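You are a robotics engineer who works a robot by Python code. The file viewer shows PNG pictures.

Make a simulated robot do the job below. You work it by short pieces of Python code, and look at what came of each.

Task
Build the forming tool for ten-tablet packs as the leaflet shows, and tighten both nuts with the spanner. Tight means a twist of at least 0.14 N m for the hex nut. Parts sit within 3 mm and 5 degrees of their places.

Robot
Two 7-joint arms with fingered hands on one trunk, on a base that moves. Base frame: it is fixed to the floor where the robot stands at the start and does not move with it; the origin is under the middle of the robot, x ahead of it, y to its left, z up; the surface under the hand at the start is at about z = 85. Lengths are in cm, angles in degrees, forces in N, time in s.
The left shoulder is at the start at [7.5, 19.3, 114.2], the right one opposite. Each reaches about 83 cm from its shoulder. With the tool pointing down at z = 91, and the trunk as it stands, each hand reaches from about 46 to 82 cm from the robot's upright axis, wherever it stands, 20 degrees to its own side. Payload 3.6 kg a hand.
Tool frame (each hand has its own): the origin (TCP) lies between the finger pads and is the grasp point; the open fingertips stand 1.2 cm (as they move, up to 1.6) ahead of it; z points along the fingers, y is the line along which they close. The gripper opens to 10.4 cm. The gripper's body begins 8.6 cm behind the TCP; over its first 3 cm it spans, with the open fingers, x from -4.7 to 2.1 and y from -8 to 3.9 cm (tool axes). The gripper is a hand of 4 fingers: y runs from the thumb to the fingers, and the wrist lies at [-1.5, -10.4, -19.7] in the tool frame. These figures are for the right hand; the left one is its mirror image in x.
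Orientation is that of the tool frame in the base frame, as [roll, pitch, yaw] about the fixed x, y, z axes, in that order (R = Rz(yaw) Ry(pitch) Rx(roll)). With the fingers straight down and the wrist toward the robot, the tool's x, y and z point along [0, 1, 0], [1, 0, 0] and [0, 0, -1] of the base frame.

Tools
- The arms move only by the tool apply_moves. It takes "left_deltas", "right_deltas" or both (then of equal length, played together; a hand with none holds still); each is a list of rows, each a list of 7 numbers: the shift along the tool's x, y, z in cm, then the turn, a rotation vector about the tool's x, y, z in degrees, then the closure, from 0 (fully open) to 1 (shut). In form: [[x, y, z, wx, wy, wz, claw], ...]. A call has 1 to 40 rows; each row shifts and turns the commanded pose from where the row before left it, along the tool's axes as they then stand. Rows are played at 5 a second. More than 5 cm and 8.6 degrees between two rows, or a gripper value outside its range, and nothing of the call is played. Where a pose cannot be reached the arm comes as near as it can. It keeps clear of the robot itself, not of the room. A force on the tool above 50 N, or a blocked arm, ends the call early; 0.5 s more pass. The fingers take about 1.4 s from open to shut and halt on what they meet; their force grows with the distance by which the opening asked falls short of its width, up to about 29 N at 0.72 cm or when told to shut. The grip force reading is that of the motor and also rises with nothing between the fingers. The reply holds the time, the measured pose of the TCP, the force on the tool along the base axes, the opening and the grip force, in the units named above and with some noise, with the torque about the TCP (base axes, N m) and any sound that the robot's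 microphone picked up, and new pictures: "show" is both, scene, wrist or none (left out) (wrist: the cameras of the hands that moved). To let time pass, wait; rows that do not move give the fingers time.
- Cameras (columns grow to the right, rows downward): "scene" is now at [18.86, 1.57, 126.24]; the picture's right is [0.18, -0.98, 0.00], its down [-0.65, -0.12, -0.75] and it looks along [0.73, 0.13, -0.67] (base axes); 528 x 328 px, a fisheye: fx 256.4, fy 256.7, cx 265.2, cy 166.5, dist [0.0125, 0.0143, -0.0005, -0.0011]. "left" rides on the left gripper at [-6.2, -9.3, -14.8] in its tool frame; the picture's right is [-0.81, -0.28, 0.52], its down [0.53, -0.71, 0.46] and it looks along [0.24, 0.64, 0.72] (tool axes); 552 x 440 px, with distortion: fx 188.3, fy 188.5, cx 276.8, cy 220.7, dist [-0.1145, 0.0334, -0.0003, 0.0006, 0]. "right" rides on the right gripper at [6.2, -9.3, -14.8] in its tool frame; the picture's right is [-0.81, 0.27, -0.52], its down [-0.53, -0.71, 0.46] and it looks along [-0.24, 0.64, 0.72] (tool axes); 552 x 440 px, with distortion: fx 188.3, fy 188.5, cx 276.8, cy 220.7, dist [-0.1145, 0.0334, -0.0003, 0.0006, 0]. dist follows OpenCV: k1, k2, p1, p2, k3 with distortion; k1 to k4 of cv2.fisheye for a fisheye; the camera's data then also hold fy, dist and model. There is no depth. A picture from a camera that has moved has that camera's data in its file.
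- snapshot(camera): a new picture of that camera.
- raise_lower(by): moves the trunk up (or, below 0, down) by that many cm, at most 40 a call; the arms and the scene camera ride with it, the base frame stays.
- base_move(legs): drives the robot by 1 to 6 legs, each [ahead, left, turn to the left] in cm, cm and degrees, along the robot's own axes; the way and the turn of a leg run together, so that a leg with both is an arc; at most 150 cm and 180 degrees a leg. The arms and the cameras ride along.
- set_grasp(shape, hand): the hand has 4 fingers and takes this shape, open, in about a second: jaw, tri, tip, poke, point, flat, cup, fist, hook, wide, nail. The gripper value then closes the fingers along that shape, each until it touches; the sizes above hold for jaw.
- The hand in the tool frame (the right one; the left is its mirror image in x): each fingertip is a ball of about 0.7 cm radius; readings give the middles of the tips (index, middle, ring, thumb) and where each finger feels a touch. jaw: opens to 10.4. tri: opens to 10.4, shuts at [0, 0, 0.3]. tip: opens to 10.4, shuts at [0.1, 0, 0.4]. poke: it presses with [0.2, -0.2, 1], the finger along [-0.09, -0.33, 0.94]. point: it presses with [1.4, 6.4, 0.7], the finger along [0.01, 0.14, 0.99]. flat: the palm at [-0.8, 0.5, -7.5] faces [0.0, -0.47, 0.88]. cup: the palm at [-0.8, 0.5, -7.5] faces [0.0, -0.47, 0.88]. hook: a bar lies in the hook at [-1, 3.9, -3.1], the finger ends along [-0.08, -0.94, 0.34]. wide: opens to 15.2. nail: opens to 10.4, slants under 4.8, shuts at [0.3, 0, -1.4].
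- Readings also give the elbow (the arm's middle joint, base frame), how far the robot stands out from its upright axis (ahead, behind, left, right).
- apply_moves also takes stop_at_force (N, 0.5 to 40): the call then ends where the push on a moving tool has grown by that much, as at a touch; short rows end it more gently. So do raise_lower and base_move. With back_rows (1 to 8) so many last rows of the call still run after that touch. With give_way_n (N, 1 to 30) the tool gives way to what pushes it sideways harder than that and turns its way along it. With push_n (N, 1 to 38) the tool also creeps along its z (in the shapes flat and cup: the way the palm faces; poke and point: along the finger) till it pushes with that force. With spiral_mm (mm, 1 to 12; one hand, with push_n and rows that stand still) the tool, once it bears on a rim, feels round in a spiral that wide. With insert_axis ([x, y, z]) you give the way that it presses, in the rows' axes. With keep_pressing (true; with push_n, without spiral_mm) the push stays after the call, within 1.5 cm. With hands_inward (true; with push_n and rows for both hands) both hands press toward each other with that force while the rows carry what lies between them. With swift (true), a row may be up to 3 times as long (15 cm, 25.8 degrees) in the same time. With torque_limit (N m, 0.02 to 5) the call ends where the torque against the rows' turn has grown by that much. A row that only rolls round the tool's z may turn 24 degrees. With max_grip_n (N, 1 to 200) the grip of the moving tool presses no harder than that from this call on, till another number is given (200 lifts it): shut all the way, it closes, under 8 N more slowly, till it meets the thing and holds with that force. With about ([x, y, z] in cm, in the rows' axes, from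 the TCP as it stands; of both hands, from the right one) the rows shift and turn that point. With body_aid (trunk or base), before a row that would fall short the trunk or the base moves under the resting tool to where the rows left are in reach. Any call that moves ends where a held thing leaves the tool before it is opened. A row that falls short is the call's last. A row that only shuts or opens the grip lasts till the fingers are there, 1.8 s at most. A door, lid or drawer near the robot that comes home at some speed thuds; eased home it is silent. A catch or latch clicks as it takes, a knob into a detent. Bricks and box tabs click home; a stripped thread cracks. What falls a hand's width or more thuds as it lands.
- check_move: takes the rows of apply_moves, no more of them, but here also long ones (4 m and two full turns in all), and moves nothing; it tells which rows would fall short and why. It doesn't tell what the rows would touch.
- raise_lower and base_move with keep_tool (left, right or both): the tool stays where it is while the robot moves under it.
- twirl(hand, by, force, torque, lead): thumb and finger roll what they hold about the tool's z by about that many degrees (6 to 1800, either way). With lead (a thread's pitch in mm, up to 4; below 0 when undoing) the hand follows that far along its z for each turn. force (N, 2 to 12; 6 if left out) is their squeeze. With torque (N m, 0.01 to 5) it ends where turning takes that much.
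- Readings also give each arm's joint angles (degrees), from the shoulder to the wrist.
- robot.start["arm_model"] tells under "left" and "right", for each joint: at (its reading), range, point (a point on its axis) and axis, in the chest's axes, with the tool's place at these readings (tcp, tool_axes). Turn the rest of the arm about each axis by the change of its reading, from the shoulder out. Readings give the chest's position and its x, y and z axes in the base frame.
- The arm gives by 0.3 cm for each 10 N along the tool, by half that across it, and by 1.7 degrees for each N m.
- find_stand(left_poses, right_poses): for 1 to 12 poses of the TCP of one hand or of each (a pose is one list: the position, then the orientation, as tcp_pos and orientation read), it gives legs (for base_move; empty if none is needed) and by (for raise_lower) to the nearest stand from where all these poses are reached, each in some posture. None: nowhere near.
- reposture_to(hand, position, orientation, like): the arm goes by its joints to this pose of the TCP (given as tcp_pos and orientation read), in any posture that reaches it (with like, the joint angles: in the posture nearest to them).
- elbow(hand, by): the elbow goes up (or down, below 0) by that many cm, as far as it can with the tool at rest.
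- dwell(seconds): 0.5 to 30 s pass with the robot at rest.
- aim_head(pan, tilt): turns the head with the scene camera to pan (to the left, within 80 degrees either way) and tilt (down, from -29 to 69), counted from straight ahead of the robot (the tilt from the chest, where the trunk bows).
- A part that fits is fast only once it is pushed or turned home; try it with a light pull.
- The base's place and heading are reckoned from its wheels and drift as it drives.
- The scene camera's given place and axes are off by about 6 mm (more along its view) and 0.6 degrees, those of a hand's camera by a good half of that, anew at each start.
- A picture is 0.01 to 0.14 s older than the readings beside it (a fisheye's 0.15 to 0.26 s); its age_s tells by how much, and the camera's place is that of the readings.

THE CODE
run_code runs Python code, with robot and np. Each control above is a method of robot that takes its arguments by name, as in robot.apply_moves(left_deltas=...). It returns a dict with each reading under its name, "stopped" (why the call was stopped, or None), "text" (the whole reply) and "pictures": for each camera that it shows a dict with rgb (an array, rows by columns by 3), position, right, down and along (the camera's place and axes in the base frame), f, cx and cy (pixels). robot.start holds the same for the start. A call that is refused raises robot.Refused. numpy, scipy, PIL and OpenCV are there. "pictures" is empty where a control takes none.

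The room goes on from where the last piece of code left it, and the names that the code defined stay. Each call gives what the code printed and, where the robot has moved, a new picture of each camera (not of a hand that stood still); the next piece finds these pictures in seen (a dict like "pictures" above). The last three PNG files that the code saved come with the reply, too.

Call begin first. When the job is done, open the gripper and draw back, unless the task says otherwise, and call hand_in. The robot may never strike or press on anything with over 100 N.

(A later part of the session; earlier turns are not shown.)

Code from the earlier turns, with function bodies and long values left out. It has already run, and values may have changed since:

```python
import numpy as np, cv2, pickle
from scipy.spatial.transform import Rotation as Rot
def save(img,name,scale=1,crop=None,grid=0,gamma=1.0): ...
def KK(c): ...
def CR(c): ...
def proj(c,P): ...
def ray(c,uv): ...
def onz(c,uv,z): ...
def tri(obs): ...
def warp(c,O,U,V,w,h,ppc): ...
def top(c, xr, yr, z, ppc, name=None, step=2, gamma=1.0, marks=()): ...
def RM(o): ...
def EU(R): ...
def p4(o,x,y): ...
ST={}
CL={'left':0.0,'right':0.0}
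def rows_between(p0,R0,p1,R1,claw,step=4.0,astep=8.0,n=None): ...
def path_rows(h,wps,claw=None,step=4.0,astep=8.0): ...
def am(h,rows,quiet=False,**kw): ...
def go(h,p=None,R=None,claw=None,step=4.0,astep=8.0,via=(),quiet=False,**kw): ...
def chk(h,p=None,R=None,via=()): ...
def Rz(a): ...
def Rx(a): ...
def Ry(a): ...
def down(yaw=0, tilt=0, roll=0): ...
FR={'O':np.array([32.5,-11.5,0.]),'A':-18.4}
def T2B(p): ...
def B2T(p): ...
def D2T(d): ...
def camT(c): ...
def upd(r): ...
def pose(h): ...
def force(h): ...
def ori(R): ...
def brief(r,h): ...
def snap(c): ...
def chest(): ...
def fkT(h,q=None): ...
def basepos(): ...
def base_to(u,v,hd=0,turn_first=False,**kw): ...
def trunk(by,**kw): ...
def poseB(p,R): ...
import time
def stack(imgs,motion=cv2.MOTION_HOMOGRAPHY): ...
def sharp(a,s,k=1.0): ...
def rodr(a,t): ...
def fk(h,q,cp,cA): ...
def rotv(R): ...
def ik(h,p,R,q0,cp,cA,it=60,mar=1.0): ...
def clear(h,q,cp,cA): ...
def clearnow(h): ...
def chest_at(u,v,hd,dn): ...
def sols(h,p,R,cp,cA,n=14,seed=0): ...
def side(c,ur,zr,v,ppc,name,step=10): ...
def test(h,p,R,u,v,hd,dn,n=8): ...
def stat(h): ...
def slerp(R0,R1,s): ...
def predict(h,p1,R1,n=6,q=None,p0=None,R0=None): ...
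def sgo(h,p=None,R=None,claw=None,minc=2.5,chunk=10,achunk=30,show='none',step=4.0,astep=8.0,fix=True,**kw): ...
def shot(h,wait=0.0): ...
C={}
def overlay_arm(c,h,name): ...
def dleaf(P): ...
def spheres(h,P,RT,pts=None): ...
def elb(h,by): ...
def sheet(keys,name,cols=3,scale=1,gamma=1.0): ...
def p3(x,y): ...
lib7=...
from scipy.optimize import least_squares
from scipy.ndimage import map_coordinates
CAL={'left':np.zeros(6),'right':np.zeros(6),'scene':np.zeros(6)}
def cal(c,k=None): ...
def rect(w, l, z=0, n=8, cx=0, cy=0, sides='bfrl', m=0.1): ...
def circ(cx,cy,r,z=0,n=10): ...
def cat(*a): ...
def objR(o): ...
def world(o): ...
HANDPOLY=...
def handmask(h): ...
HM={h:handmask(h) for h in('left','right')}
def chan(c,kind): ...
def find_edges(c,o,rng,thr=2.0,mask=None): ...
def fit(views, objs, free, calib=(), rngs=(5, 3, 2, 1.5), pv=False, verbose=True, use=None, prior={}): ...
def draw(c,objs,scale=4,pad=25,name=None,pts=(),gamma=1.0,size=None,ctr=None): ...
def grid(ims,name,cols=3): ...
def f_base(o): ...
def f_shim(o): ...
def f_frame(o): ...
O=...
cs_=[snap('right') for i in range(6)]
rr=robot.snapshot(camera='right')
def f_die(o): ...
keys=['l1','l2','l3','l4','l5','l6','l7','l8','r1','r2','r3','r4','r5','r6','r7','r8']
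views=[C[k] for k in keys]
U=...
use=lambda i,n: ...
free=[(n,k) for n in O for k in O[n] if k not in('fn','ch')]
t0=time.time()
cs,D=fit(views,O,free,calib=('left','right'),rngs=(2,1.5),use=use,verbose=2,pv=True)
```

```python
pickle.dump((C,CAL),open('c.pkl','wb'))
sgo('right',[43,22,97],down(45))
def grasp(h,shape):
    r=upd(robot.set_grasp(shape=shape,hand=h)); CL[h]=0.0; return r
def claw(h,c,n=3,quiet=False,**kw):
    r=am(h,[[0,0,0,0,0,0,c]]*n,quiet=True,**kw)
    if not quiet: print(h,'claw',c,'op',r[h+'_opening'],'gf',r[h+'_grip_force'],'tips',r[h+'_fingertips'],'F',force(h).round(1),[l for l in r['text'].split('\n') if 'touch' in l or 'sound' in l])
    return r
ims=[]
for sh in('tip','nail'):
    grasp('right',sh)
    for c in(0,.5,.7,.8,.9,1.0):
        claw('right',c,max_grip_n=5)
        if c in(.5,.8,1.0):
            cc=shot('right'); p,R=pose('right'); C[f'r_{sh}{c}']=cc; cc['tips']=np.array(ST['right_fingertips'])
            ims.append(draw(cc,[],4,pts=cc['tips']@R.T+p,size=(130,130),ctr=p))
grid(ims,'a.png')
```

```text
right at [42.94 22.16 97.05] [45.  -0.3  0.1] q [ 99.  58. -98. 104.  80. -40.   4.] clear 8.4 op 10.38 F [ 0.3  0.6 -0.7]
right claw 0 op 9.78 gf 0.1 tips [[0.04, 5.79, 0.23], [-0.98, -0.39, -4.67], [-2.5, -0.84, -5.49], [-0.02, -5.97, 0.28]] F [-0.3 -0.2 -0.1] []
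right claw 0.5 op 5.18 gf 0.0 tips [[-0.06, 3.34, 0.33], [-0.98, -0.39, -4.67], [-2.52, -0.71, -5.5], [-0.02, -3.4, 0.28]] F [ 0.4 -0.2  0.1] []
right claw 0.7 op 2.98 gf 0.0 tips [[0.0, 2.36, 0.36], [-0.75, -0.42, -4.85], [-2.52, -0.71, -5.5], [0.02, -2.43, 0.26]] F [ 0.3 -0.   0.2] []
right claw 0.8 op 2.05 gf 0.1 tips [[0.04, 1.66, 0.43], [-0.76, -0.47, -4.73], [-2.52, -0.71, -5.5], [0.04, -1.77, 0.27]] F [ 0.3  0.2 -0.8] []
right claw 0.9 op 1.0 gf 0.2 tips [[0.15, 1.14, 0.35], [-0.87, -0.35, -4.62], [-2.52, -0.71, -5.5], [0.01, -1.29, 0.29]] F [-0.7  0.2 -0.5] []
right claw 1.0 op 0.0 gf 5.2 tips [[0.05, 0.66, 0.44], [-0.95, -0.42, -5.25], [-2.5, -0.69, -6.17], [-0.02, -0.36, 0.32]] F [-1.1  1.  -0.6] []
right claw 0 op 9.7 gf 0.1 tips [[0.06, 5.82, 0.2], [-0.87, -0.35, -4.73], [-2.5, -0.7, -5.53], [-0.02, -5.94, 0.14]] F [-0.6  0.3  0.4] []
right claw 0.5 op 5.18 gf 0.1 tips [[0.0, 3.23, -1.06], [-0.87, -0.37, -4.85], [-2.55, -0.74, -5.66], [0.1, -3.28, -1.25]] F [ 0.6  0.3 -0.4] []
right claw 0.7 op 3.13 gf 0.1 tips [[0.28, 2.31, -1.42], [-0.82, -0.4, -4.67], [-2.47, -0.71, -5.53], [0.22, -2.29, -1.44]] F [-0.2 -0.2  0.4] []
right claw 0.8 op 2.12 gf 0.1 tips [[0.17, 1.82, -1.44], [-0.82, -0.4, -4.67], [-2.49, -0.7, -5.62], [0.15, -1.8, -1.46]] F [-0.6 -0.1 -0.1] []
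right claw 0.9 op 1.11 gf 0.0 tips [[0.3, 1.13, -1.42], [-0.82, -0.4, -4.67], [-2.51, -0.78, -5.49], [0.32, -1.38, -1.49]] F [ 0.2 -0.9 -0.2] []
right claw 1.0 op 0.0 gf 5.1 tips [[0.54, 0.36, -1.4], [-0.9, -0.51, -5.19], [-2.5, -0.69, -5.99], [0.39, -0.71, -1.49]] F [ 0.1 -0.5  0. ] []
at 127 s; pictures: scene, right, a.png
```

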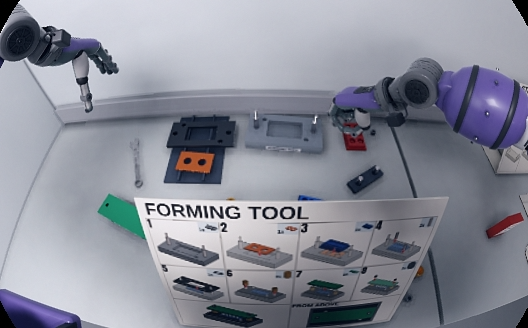

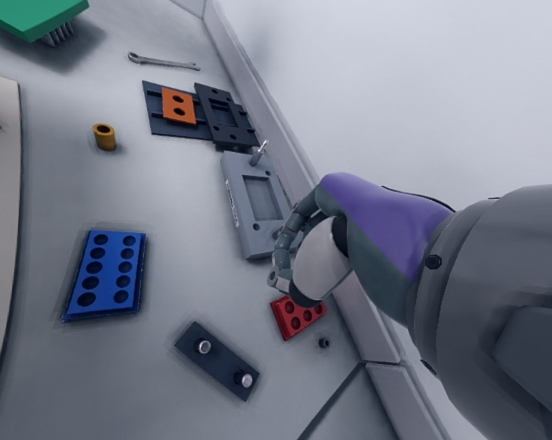

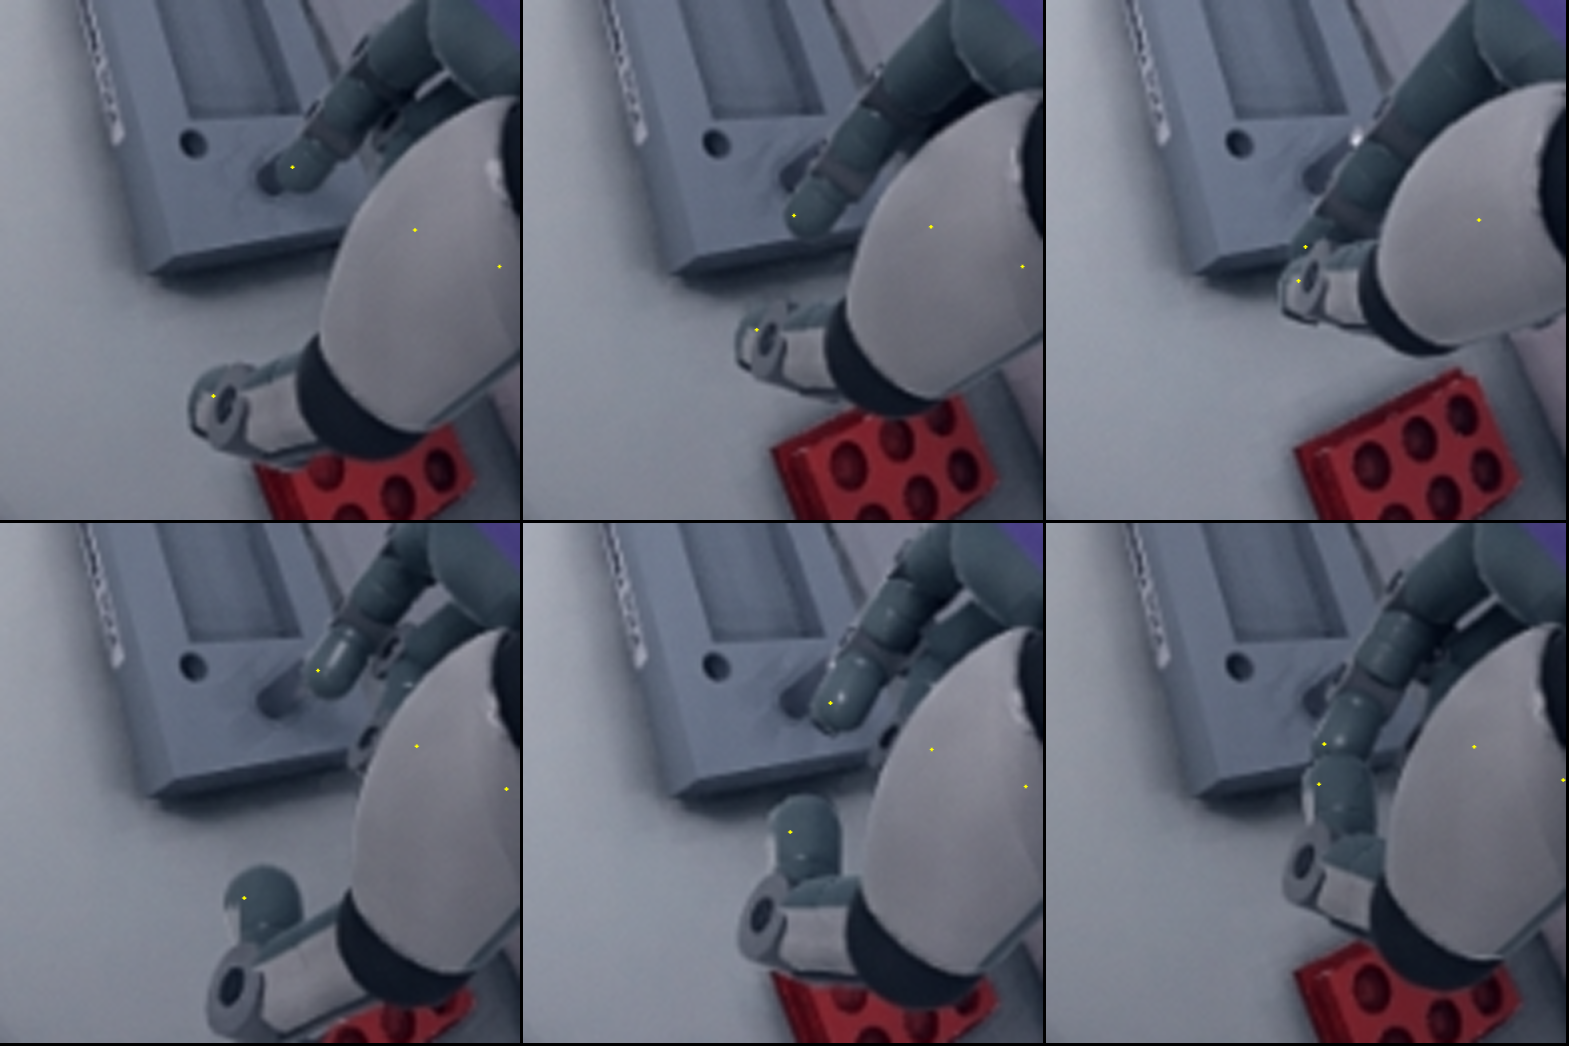

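```python
claw('right',.7)
sgo('right',[45,28,101],down(45))
sgo('left',[45,50,101],down(0))
ims=[];TT=[]
for sh,c in(('nail',.7),('tip',.7),('tip',.3)):
    if ST['right_shape']!=sh: grasp('right',sh)
    claw('right',c,n=5); p,R=pose('right'); tp=np.array(ST['right_fingertips'])[[0,3]]@R.T+p
    a=shot('right'); b=shot('left'); TT.append((a,b,tp,p,R))
    ims+=[draw(a,[],5,pts=tp,size=(100,110),ctr=p),draw(b,[],5,pts=tp,size=(120,110),ctr=p)]
grid(ims[0::2]+ims[1::2],'a.png')
```

```text
right claw 0.7 op 3.11 gf 0.0 tips [[0.17, 2.27, -1.43], [-0.92, -0.3, -4.7], [-2.43, -0.77, -5.47], [0.15, -2.39, -1.53]] F [ 0.8 -0.3  0.6] []
right at [ 45.2   27.68 100.69] [45.1 -0.3  0. ] q [102.  49. -95. 101.  78. -46.  12.] clear 9.5 op 3.12 F [ 0.3 -0.5  0.1]
left at [ 44.98  49.93 101.03] [ 0.3 -0.1  0.2] q [ 114.   39. -110.  109.   52.  -64.   82.] clear 11.2 op 10.38 F [-1.3  0.   0.7]
right claw 0.7 op 3.12 gf 0.0 tips [[0.17, 2.27, -1.43], [-0.92, -0.3, -4.7], [-2.43, -0.77, -5.47], [0.15, -2.39, -1.53]] F [-0.2 -0.4 -0.3] []
right claw 0.7 op 3.33 gf 0.1 tips [[0.01, 2.29, 0.36], [-0.86, -0.48, -4.75], [-2.43, -0.77, -5.47], [0.0, -2.38, 0.3]] F [ 0.3 -1.   0.1] []
right claw 0.3 op 7.12 gf 0.0 tips [[0.02, 4.38, 0.39], [-0.86, -0.48, -4.75], [-2.43, -0.77, -5.47], [0.04, -4.48, 0.25]] F [0.1 0.4 0. ] []
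at 140 s; pictures: scene, right, left, a.png
```

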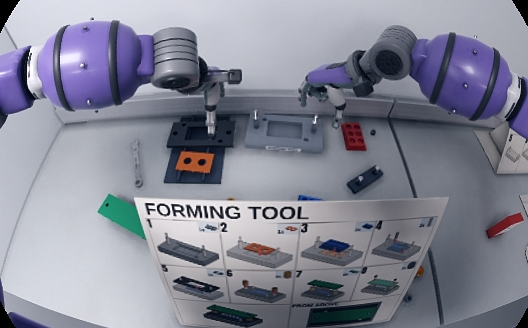

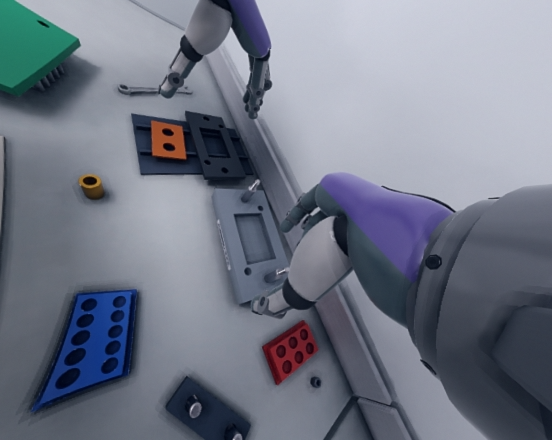

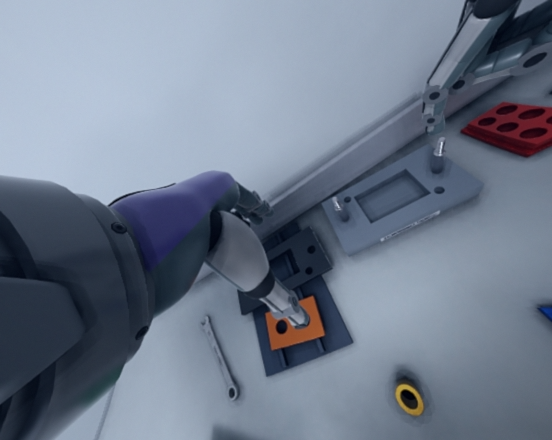

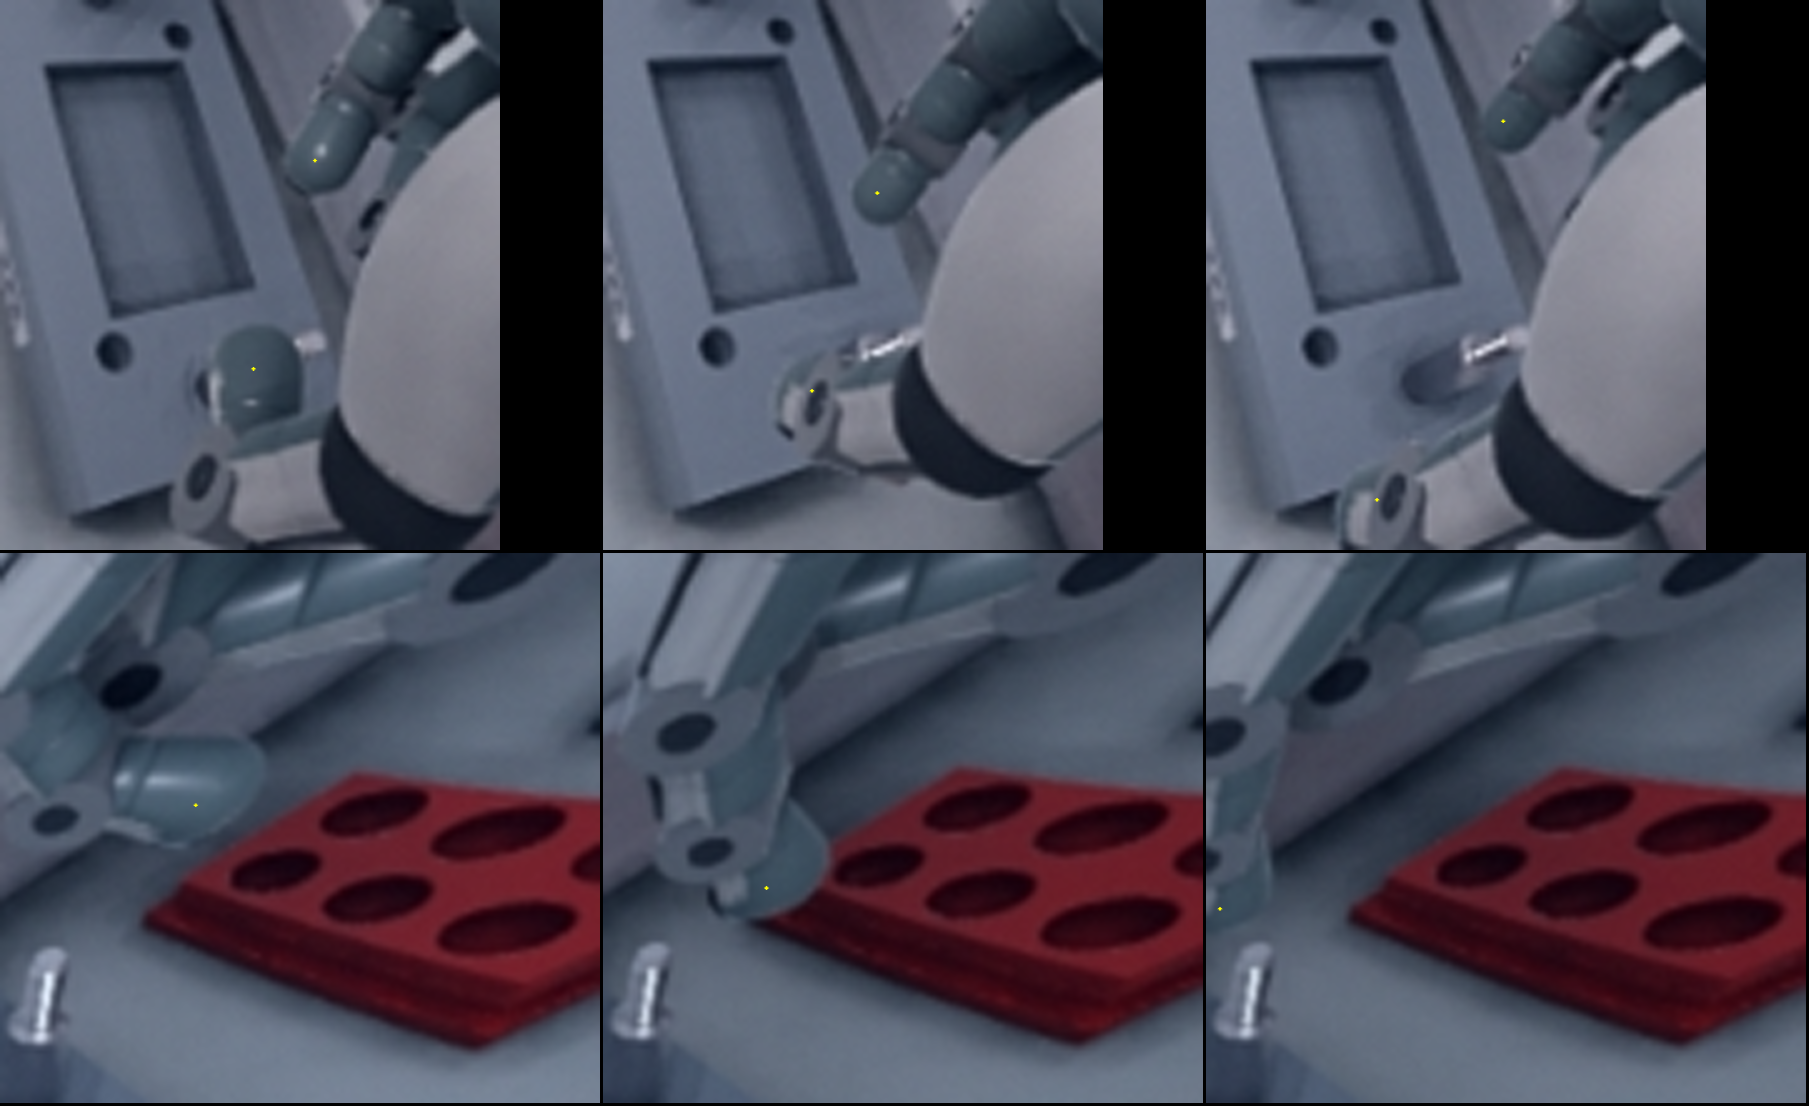

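```python
for k,c in list(C.items())+[('TT%d'%i,t[0]) for i,t in enumerate(TT)]:
    if k[0] in 'rT':
        p,R=c['tcp']; print(k,p,((c['position']-p)@R).round(2),(c['along']@R).round(3),c['position'])
```

```text
r1 [ 46.92  21.89 100.2 ] [  6.28  -9.36 -14.79] [-0.24  0.65  0.72] [ 37.57  28.21 114.98]
r2 [48.03 29.29 98.07] [  6.18  -9.3  -14.88] [-0.24  0.64  0.73] [ 38.66  35.4  112.93]
r3 [44.94 24.89 98.06] [  6.28  -9.34 -14.79] [-0.24  0.64  0.73] [ 40.06  35.05 112.84]
r4 [44.13 22.55 97.99] [  6.3   -9.25 -14.73] [-0.24  0.64  0.72] [ 34.99  31.17 111.57]
r5 [46.97 21.17 98.52] [  6.19  -9.25 -14.7 ] [-0.24  0.64  0.72] [ 35.58  25.1  112.47]
r6 [49.91 21.99 99.  ] [  6.29  -9.28 -14.76] [-0.24  0.65  0.72] [ 38.88  19.97 113.76]
r7 [48.26 15.87 97.85] [  6.39  -9.26 -14.87] [-0.24  0.65  0.72] [ 39.13   9.25 112.7 ]
r8 [37.05 17.02 97.08] [  6.29  -9.2  -14.97] [-0.24  0.65  0.72] [ 27.98  10.52 112.04]
r_tip0.5 [42.91 22.15 97.06] [  5.97  -9.34 -14.83] [-0.24  0.65  0.72] [ 32.13  19.78 111.92]
r_tip0.8 [42.91 22.15 97.06] [  5.97  -9.34 -14.83] [-0.24  0.65  0.72] [ 32.13  19.78 111.92]
r_tip1.0 [42.91 22.15 97.06] [  5.97  -9.34 -14.83] [-0.24  0.65  0.72] [ 32.13  19.78 111.92]
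r_nail0.5 [42.91 22.15 97.06] [  5.97  -9.34 -14.83] [-0.24  0.65  0.72] [ 32.13  19.78 111.92]
r_nail0.8 [42.91 22.15 97.06] [  5.97  -9.34 -14.83] [-0.24  0.65  0.72] [ 32.13  19.78 111.92]
r_nail1.0 [42.91 22.15 97.06] [  5.97  -9.34 -14.83] [-0.24  0.65  0.72] [ 32.13  19.78 111.92]
TT0 [ 45.06  27.95 100.69] [  6.15  -9.35 -14.78] [-0.24  0.64  0.73] [ 34.09  25.81 115.48]
TT1 [ 45.06  27.95 100.69] [  6.15  -9.35 -14.79] [-0.24  0.64  0.73] [ 34.09  25.81 115.49]
TT2 [ 45.06  27.95 100.69] [  6.15  -9.35 -14.79] [-0.24  0.64  0.73] [ 34.09  25.81 115.49]
at 140 s; pictures: none, as the robot has not moved
```

```python
MNT={}
for h in('left','right'):
    cs_=[c for k,c in C.items() if c['cam']==h and '_' not in k]
    Rm=Rot.from_matrix([c['tcp'][1].T@CR(c) for c in cs_]); tm=np.array([(c['position']-c['tcp'][0])@c['tcp'][1] for c in cs_])
    print(h,tm.mean(0),tm.std(0),(Rm*Rm.mean().inv()).as_rotvec(degrees=True).std(0)); print(Rm.mean().as_matrix().T.round(4))
    MNT[h]=Rm.mean().as_matrix()
# symmetrise
Mx=np.diag([-1,1,1.]); Mm=Rot.from_matrix([MNT['right'],Mx@MNT['left']@Mx]).mean().as_matrix()
print((Rot.from_matrix(Mm.T@MNT['right'])).as_rotvec(degrees=True))
MNT={'right':(np.array([6.2,-9.3,-14.8]),Mm),'left':(np.array([-6.2,-9.3,-14.8]),Mx@Mm@Mx)}
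lib8=r'''
def pose_read(h): return B2T(ST[h+'_tcp_pos']),Rz(-FR['A'])@RM(ST[h+'_orientation'])
def pose_cam(c,h):
    t,M=MNT[h]; R=Rot.from_matrix(CR(c)@M.T).as_matrix(); return c['position']-R@t,R
PC={}
def pose(h):
    key=(ST['time'],tuple(FR['O']),FR['A'])
    if PC.get(h,(None,))[0]!=key: PC[h]=(key,pose_cam(snap(h),h))
    p,R=PC[h][1]; return p.copy(),R.copy()
def shot(h,wait=0.0):
    if wait: upd(robot.dwell(seconds=wait))
    c=snap(h); c['cam']=h
    if h!='scene':
        c['tcp']=pose_cam(c,h); c['tips']=np.array(ST[h+'_fingertips']); PC[h]=((ST['time'],tuple(FR['O']),FR['A']),c['tcp'])
    return c
def grasp(h,shape):
    r=upd(robot.set_grasp(shape=shape,hand=h)); CL[h]=0.0; return r
def notes(r): return [l for l in r['text'].split('\n') if not any(l.split(':')[0].endswith(e) for e in('time','tcp_pos','orientation','_force','ft_torque','opening','_shape','fingertips','joint angles','_elbow','(down, up)','heading','stands out','chest position','chest axes','pan, tilt')) and l.strip() and 'joints allow' not in l]
def claw(h,c,n=3,quiet=False,**kw):
    r=am(h,[[0,0,0,0,0,0,c]]*n,quiet=True,**kw)
    if not quiet: print(h,'claw',c,'op',r[h+'_opening'],'gf',r[h+'_grip_force'],'tips',r[h+'_fingertips'],'F',force(h).round(1),notes(r))
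    return r
def brief(r,h):
    p,R=pose(h)
    print('t',r['time'],h,'p',p,'ytr',ori(R).round(1),'F',force(h).round(1),'T',D2T(r[h+'_ft_torque']),'op',r[h+'_opening'],'gf',r[h+'_grip_force'],'clr',clearnow(h),('STOP: '+str(r['stopped'])) if r['stopped'] else '',notes(r))
def rel(h,d,n=None,step=1.0,rot=None,cl=None,quiet=False,**kw):
    # move by d (table axes); rot = rotation vector in table axes (deg)
    p,R=pose(h); R1=R if rot is None else Rot.from_rotvec(rot,degrees=True).as_matrix()@R
    rows=rows_between(p,R,p+np.asarray(d,float),R1,CL[h] if cl is None else cl,step,4.0,n)
    return am(h,rows,quiet=quiet,**kw)
def fine(h,p,R,tol=0.04,atol=0.2,it=3,step=1.0):
    for i in range(it):
        p0,R0=pose(h); e=np.linalg.norm(p-p0); a=np.linalg.norm(Rot.from_matrix(R0.T@R).as_rotvec(degrees=True))
        if e<tol and a<atol: break
        r=am(h,rows_between(p0,R0,p,R,CL[h],step,4.0)+[[0,0,0,0,0,0,CL[h]]],quiet=True)
        if r['stopped']: raise RuntimeError('stopped')
    p0,R0=pose(h); print(h,'fine',p0,ori(R0).round(1),'err',(p0-p).round(2),'clr',clearnow(h))
def fmean(h,s=1.0):
    r=upd(robot.dwell(seconds=s)); return force(h).round(2),D2T(r[h+'_ft_torque']).round(3)
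'''
open('lib8.py','w').write(lib8); exec(lib8)
sgo('left',[42,66,106],down(-10))
claw('right',.9)
sgo('right',[42,27,88],down(60))
fine('right',np.array([42,27,87.2]),down(60))
print(fmean('right'))
r=rel('right',[0,0,-1.6],step=0.1,stop_at_force=2.5)
print(fmean('right'),pose('right')[0],pose_read('right')[0],ST['right_fingertips'])
r=rel('right',[0,0,2],step=0.5)
```

```text
left [ -6.18  -9.29 -14.77] [0.05 0.09 0.11] [0.09 0.07 0.07]
[[-0.81 -0.28  0.52]
 [ 0.53 -0.71  0.46]
 [ 0.24  0.64  0.72]]
right [  6.27  -9.28 -14.81] [0.06 0.05 0.08] [0.07 0.05 0.08]
[[-0.81  0.28 -0.52]
 [-0.53 -0.71  0.46]
 [-0.24  0.64  0.72]]
[ 0.02 -0.03 -0.01]
left at [ 41.96  66.08 105.87] [-10.  -0.  -0.] q [ 122.   70. -110.  114.   69.  -52.   42.] clear 14.5 op 10.38 F [0.3 0.5 0.4]
right claw 0.9 op 1.23 gf 0.0 tips [[0.1, 1.1, 0.35], [-0.81, -0.38, -4.74], [-2.43, -0.77, -5.47], [-0.02, -1.21, 0.16]] F [-0.4  0.4 -0.4] ['left_mean force: [0.13, 0.08, 0.14]', 'right_mean force: [0.12, -0.17, 0.1]']
right at [42.14 26.91 88.17] [59.9 -0.   0.4] q [ 89.  47. -99.  92.  88. -32. -18.] clear 4.9 op 1.27 F [ 0.7 -0.1 -0.5]
right fine [42.02 27.01 87.29] [60.4  0.   0.3] err [0.02 0.01 0.09] clr 4.6
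(array([0.16, 0.16, 1.  ]), array([ 0.01,  0.04, -0.01]))
t 151.7 right p [41.92 27.04 86.22] ytr [60.3 -0.   0.3] F [ 0.  -0.4  0.4] T [ 0.03 -0.01 -0.01] op 1.08 gf 4.8 clr 4.3 STOP: stopped in row 14 (right hand): the force on the tool changed by as much as was asked; the commanded pose now lies on the row's line, as far along as the tool got ["stopped in row 14 (right hand): the force on the tool changed by as much as was asked; the commanded pose now lies on the row's line, as far along as the tool got"]
(array([ 0.32, -0.32,  0.9 ]), array([-0.  ,  0.01,  0.03])) [41.84 26.89 86.28] [41.81 27.02 86.23] [[0.14, 1.38, 0.33], [-0.75, -0.27, -4.76], [-2.47, -0.69, -5.64], [-0.08, -1.31, 0.28]]
t 153.9 right p [41.89 27.01 88.28] ytr [60.4  0.1  0.2] F [-0.7 -0.  -0.3] T [-0.03  0.02 -0.03] op 1.06 gf 0.1 clr 4.8  []
at 154 s; pictures: scene, right, left
```

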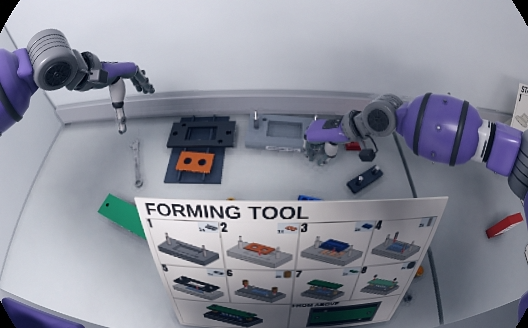

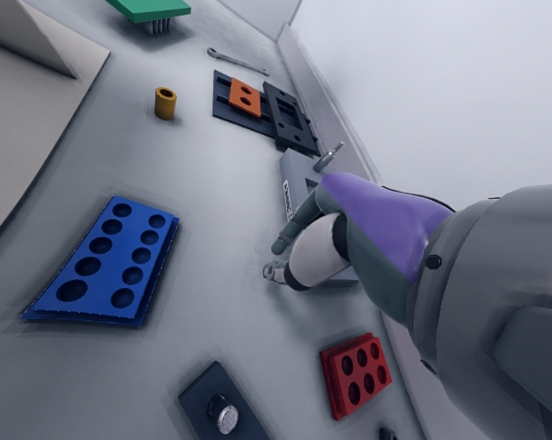

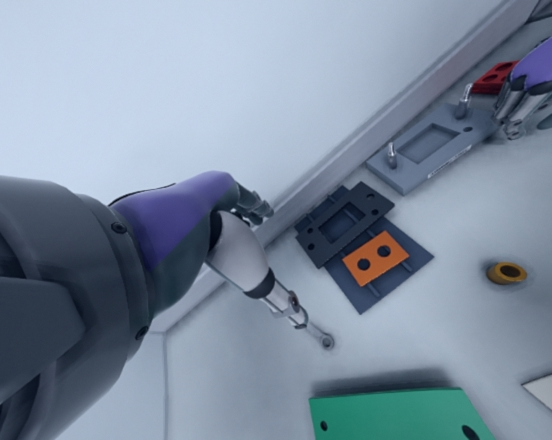

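```python
ZT=85.25
sgo('right',[43,22,100],down(45))
b=basepos(); print(b,chest()[0])
for h,yaw in(('right',84),('left',-96)):
  sg=1 if h=='right' else -1
  for roll in(0,15,25):
    R=down(yaw,0,sg*roll)
    out=[]
    for dn in(2,5,8):
      cp,cA=chest_at(b[0],b[1],b[2],dn)
      for p in([41.9,57.3,87.3],[51.75,34.3,88]):
        S=sols(h,p,R,cp,cA,n=10); out.append(round(S[0][0],1) if S else None)
    print(h,roll,'wrist off',(R@np.array([-1.5*sg,-10.4,-19.7])).round(1),out)
```

```text
right at [43.17 21.96 99.73] [45.3  0.1 -0. ] q [100.  58. -95. 104.  82. -44.   3.] clear 9.5 op 1.06 F [-0.2 -0.5 -0.1]
[-7.61 38.2   0.7 ] [ -5.75  38.45 127.5 ]
right 0 wrist off [  0.4 -10.5  19.7] [1.0, None, 0.8, 2.3, -4.5, 5.4]
right 15 wrist off [  5.4 -11.   18.6] [None, None, None, None, -3.4, None]
right 25 wrist off [  8.5 -11.4  17.2] [None, None, None, None, None, None]
left 0 wrist off [ 2.6 10.2 19.7] [13.1, None, 13.4, None, 12.4, -0.5]
left 15 wrist off [ 7.6  9.7 18.6] [None, None, 9.0, None, 9.1, None]
left 25 wrist off [10.7  9.3 17.2] [None, None, None, None, 5.9, None]
at 156 s; pictures: scene, right
```

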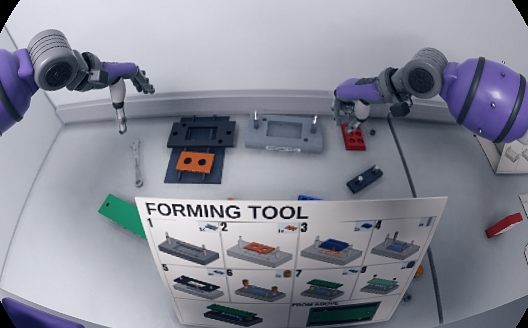

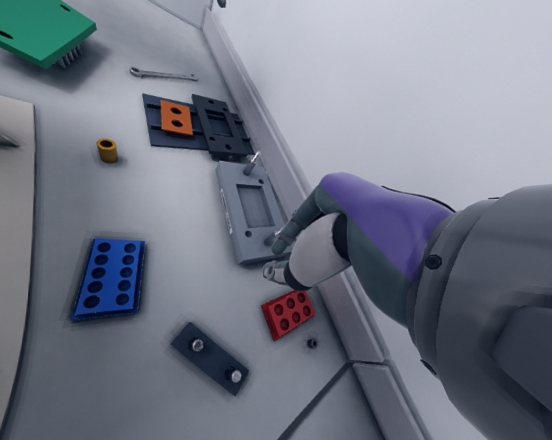

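```python
for h,yaw in(('right',84),('left',-96)):
  sg=1 if h=='right' else -1
  for roll in(10,20,30):
    R=down(yaw,0,-sg*roll)
    out=[]
    for dn in(2,4.3,8):
      cp,cA=chest_at(b[0],b[1],b[2],dn)
      for p in([41.9,57.3,87.3],[51.75,34.3,88]):
        S=sols(h,p,R,cp,cA,n=14); out.append(round(S[0][0],1) if S else None)
        if dn==4.3 and S: qq=S[0][1].round()
    print(h,roll,'wrist off',(R@np.array([-1.5*sg,-10.4,-19.7])).round(1),out,qq)
```

```text
right 10 wrist off [ -3.  -10.1  19.7] [6.1, 5.8, 3.5, 7.9, -6.1, 2.3] [108. -20. 146.  55.  96.  58.  46.]
right 20 wrist off [-6.4 -9.8 19. ] [5.4, 9.0, 6.5, 9.1, 7.0, 6.5] [ 111.   14. -146.   68. -162.  -15. -122.]
right 30 wrist off [-9.6 -9.4 17.8] [3.5, 8.2, 4.7, 7.9, 4.9, 7.0] [ 107.   21. -136.   77.   -0.   -0.   61.]
left 10 wrist off [-0.8 10.5 19.7] [14.0, None, 14.8, 3.8, 13.7, 1.8] [ 98. -22. 143.  29.  85.  61.  60.]
left 20 wrist off [-4.2 10.9 19. ] [13.8, 5.4, 14.3, 7.3, 14.3, 5.1] [ 106.    0. -146.   51.   13.   27.   61.]
left 30 wrist off [-7.4 11.2 17.8] [13.1, 7.5, 13.1, 8.4, 13.1, 7.0] [ 108.    3. -146.   64.   40.   14.   28.]
at 156 s; pictures: none, as the robot has not moved
```

```python
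sgo('right',[42,8,104],down(30))
grasp('left','tip'); claw('left',.75,max_grip_n=200)
RS=down(-96,0,20)
sgo('left',[42,60,100],RS)
print(predict('left',[51.75,34.3,98],RS,8))
chk('left',[51.75,34.3,88],RS,via=[([51.75,34.3,98],RS)])
```

```text
right at [ 42.11   7.96 104.13] [30.   0.3 -0. ] q [102.  76. -89. 104.  88. -48.  -1.] clear 12.4 op 1.06 F [0.1 0.  1.2]
left claw 0.75 op 2.65 gf 0.0 tips [[0.03, 1.92, 0.38], [0.9, -0.3, -4.74], [2.49, -0.85, -5.62], [0.02, -2.14, 0.25]] F [ 0.  -0.1  0.6] ['left_mean force: [-0.1, 0.02, 0.07]', 'right_mean force: [0.0, 0.0, -0.15]']
left at [41.97 60.23 99.87] [-96.3   0.1  20. ] q [ 106.   62. -102.   96.  122.  -47.  -86.] clear 17.0 op 2.72 F [-0.6 -1.  -0.8]
(8.580068137240668, np.float64(0.004896429758671102), array([ 103.27,   16.09, -103.06,   64.68,  117.47,  -39.5 ,  -68.98]))
every row is in reach
left fingertips at the last pose, as now bent (base frame): [[91.9, 2.9, 87.4], [92.0, 5.2, 92.5], [93.3, 5.2, 93.9], [93.5, 6.6, 87.5]]
at 164 s; pictures: scene, right, left
```

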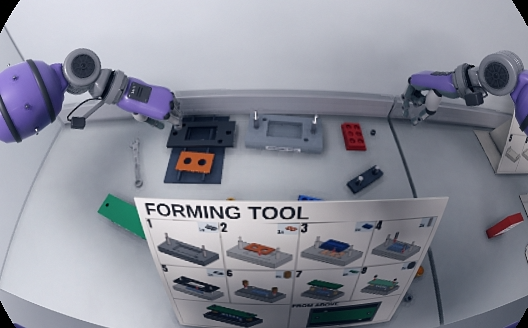

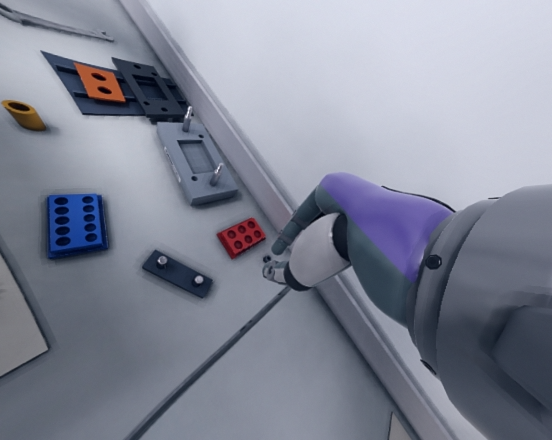

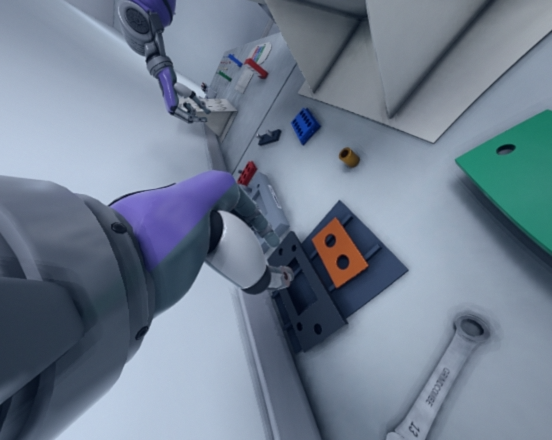

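```python
elb('left',6)
sgo('left',[51.75,34.3,98],RS)
C['l9']=shot('left',.5)
print(predict('left',[51.75,34.3,88],RS,8))
sgo('left',[51.75,34.3,92.5],RS,chunk=3)
C['l10']=shot('left',.5)
print(predict('left',[51.75,34.3,88],RS,8))
rr=shot('right')
grid([draw(C['l9'],[O['base']],4,size=(140,140)),draw(C['l10'],[O['base']],4,size=(140,140)),draw(rr,[O['base']],4,size=(140,140))],'a.png')
```

```text
left q [ 128.   56. -134.   96.  143.  -37.  -99.] clear 17.0 el [ 14.5  82.6 131.9]
left at [51.46 34.69 98.19] [-95.6   0.3  20.4] q [ 110.   15. -116.   66.  134.  -32.  -75.] clear 10.6 op 2.72 F [-0.9  0.   0.2]
(4.180924329078286, np.float64(0.02992474180663022), array([  95.47,    9.31, -112.65,   51.43,  134.17,  -32.17,  -87.38]))
left at [51.7  34.24 92.48] [-95.8  -0.1  20.1] q [ 102.   12. -114.   59.  131.  -32.  -80.] clear 7.2 op 2.72 F [0.6 0.9 0. ]
(4.05298291861711, np.float64(0.012334619006862139), array([  94.75,    9.37, -111.16,   51.24,  132.04,  -32.61,  -86.51]))
at 171 s; pictures: scene, left, a.png
```

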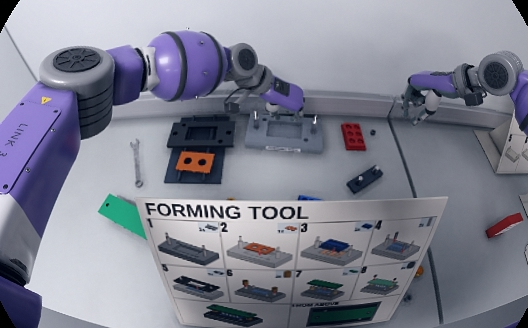

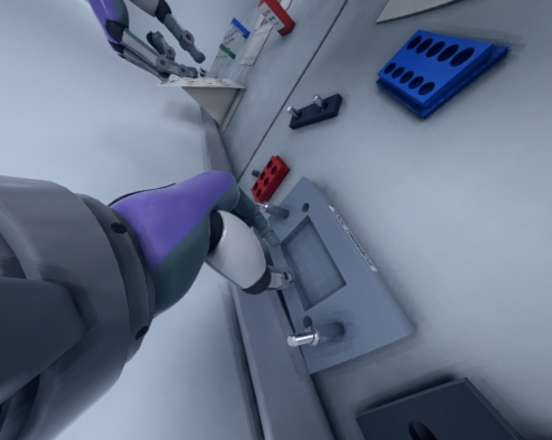

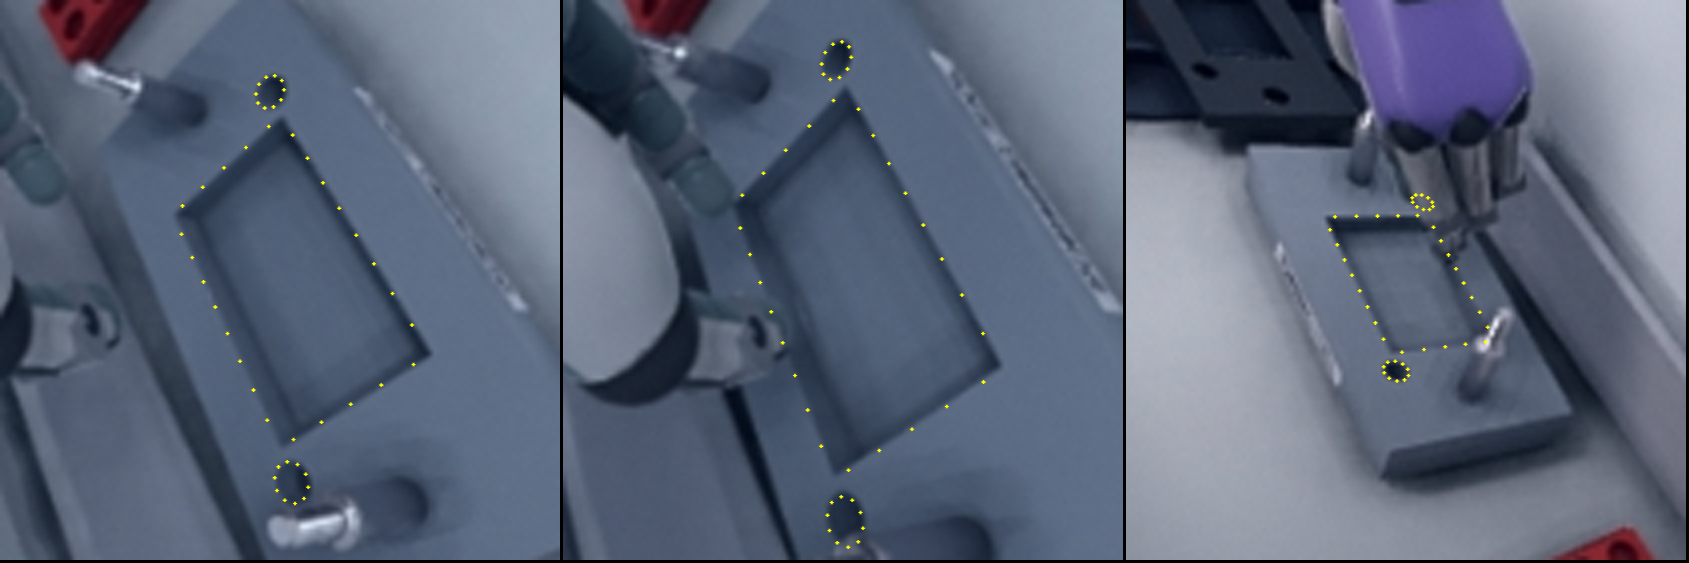

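```python
sgo('left',[50,36,99],RS); sgo('left',[42,57.3,98],RS)
sgo('left',[42,57.3,90],RS,chunk=4)
def tipmid(h):
    t=np.array(ST[h+'_fingertips']); return (t[0]+t[3])/2
def ctr(o): return np.array([o['x'],o['y'],o['z']])
def refit(n,views,keys=('x','y','yaw'),rngs=(3,2,1.5),src=None,**kw):
    o=dict(O[n] if src is None else src); fit(views,{n:o},[(n,k) for k in keys],rngs=rngs,**kw); return o
TM=tipmid('left'); print(ST['left_fingertips'],TM)
tgt=ctr(O['shim'])+[0,0,-0.25]-RS@TM
fine('left',tgt+[0,0,1.6],RS)
c=shot('left',.5); C['l11']=c
o=refit('shim',[c])
p,R=pose('left'); tp=c['tips'][[0,3]]@R.T+p; print(tp)
draw(c,[O['shim']],7,pts=np.vstack([tp,tp-[0,0,1.35]]),size=(130,130),name='a.png');
```

```text
left at [50.2  36.27 99.05] [-96.1  -0.2  20. ] q [ 111.   19. -114.   72.  128.  -33.  -71.] clear 11.8 op 2.72 F [ 0.3 -0.1 -0.3]
left at [41.93 57.42 98.02] [-95.7  -0.   20.1] q [ 114.   57. -117.   97.  127.  -37.  -87.] clear 15.3 op 2.72 F [-0.2 -0.2  0.5]
left at [42.11 57.12 89.99] [-96.2   0.4  20. ] q [ 102.   52. -116.   89.  132.  -32.  -98.] clear 14.6 op 2.72 F [ 0.8  1.  -0.1]
[[0.03, 1.92, 0.38], [0.9, -0.3, -4.74], [2.49, -0.85, -5.62], [0.02, -2.14, 0.25]] [ 0.03 -0.11  0.32]
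left fine [41.58 57.19 88.72] [-96.1  -0.1  20. ] err [-0.17  0.   -0.04] clr 14.1
n 32 median |res| px 0.124
shim {'x': 41.788, 'y': 57.216, 'z': 87.118, 'yaw': -5.799, 'w': 5.803, 'l': 9.215, 'hy': 2.009, 'hr': 1.017}
[[41.54 55.28 88.37]
 [41.92 59.32 88.49]]
at 179 s; pictures: scene, left, a.png
```

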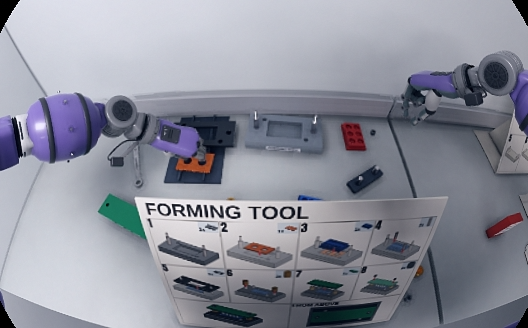

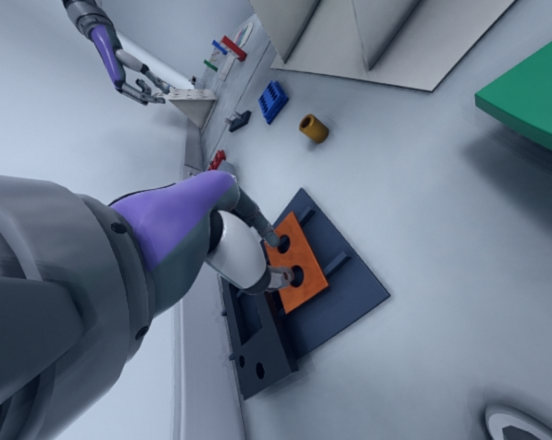

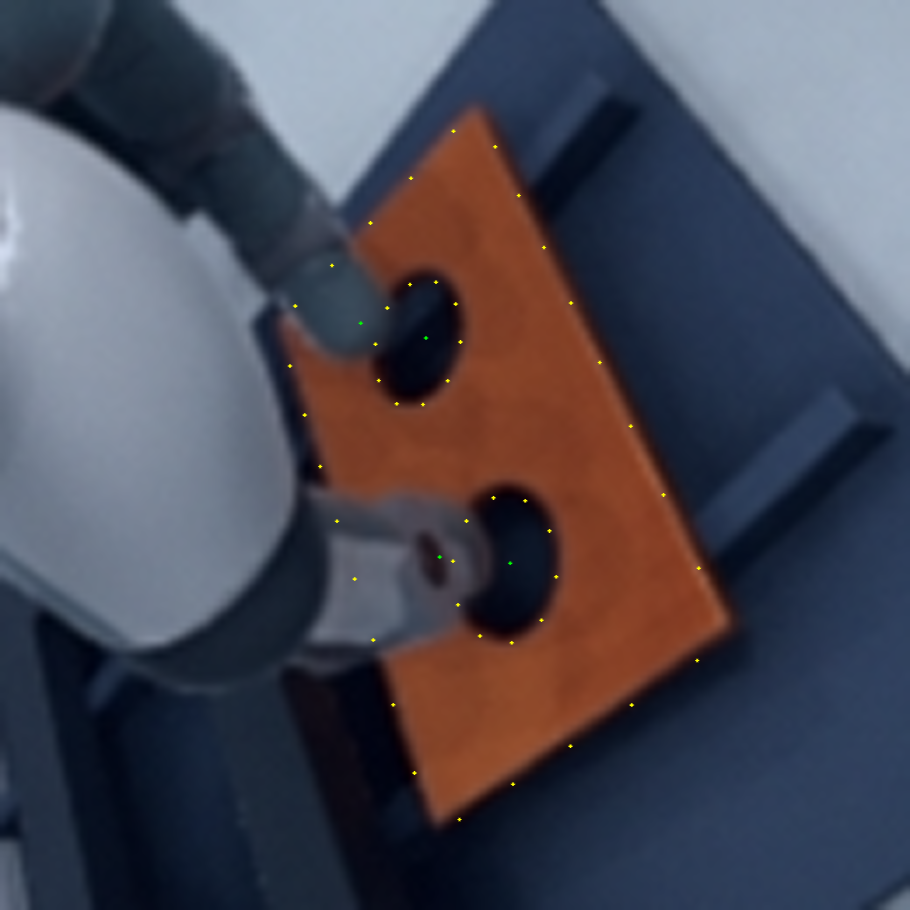

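```python
r=rel('left',[0.08,-0.05,-1.58],step=0.2,stop_at_force=3)
print(ST['left_fingertips'])
a=shot('left')
r=claw('left',1.0,n=8,max_grip_n=8)
b_=shot('left')
grid([draw(a,[O['shim']],5,size=(130,140)),draw(b_,[O['shim']],5,size=(130,140))],'a.png',2)
```

```text
t 181.7 left p [41.56 57.32 87.25] ytr [-96.1   0.   19.9] F [-0.2  1.8  1.2] T [ 0.01 -0.01  0.  ] op 2.55 gf 0.0 clr 14.0 STOP: stopped in row 8 (left hand): the force on the tool changed by as much as was asked; the commanded pose now lies on the row's line, as far along as the tool got ['left_touch: [[-0.23, 2.6, 0.71], -, -, -]', "stopped in row 8 (left hand): the force on the tool changed by as much as was asked; the commanded pose now lies on the row's line, as far along as the tool got"]
[[0.03, 1.92, 0.38], [0.9, -0.3, -4.74], [2.49, -0.85, -5.62], [0.02, -2.14, 0.25]]
left claw 1.0 op 1.63 gf 7.7 tips [[-0.05, 1.24, 0.26], [0.8, -0.35, -5.87], [2.56, -0.54, -6.5], [0.04, -1.56, 0.26]] F [-0.1 -0.1 -0.9] ['left_mean force: [0.24, 0.09, 0.03]', 'left_touch: [[-0.07, 0.73, 0.33], -, -, [-0.04, -1.02, 0.27]]', 'right_mean force: [-0.06, -0.07, 0.02]']
at 184 s; pictures: scene, left, a.png
```

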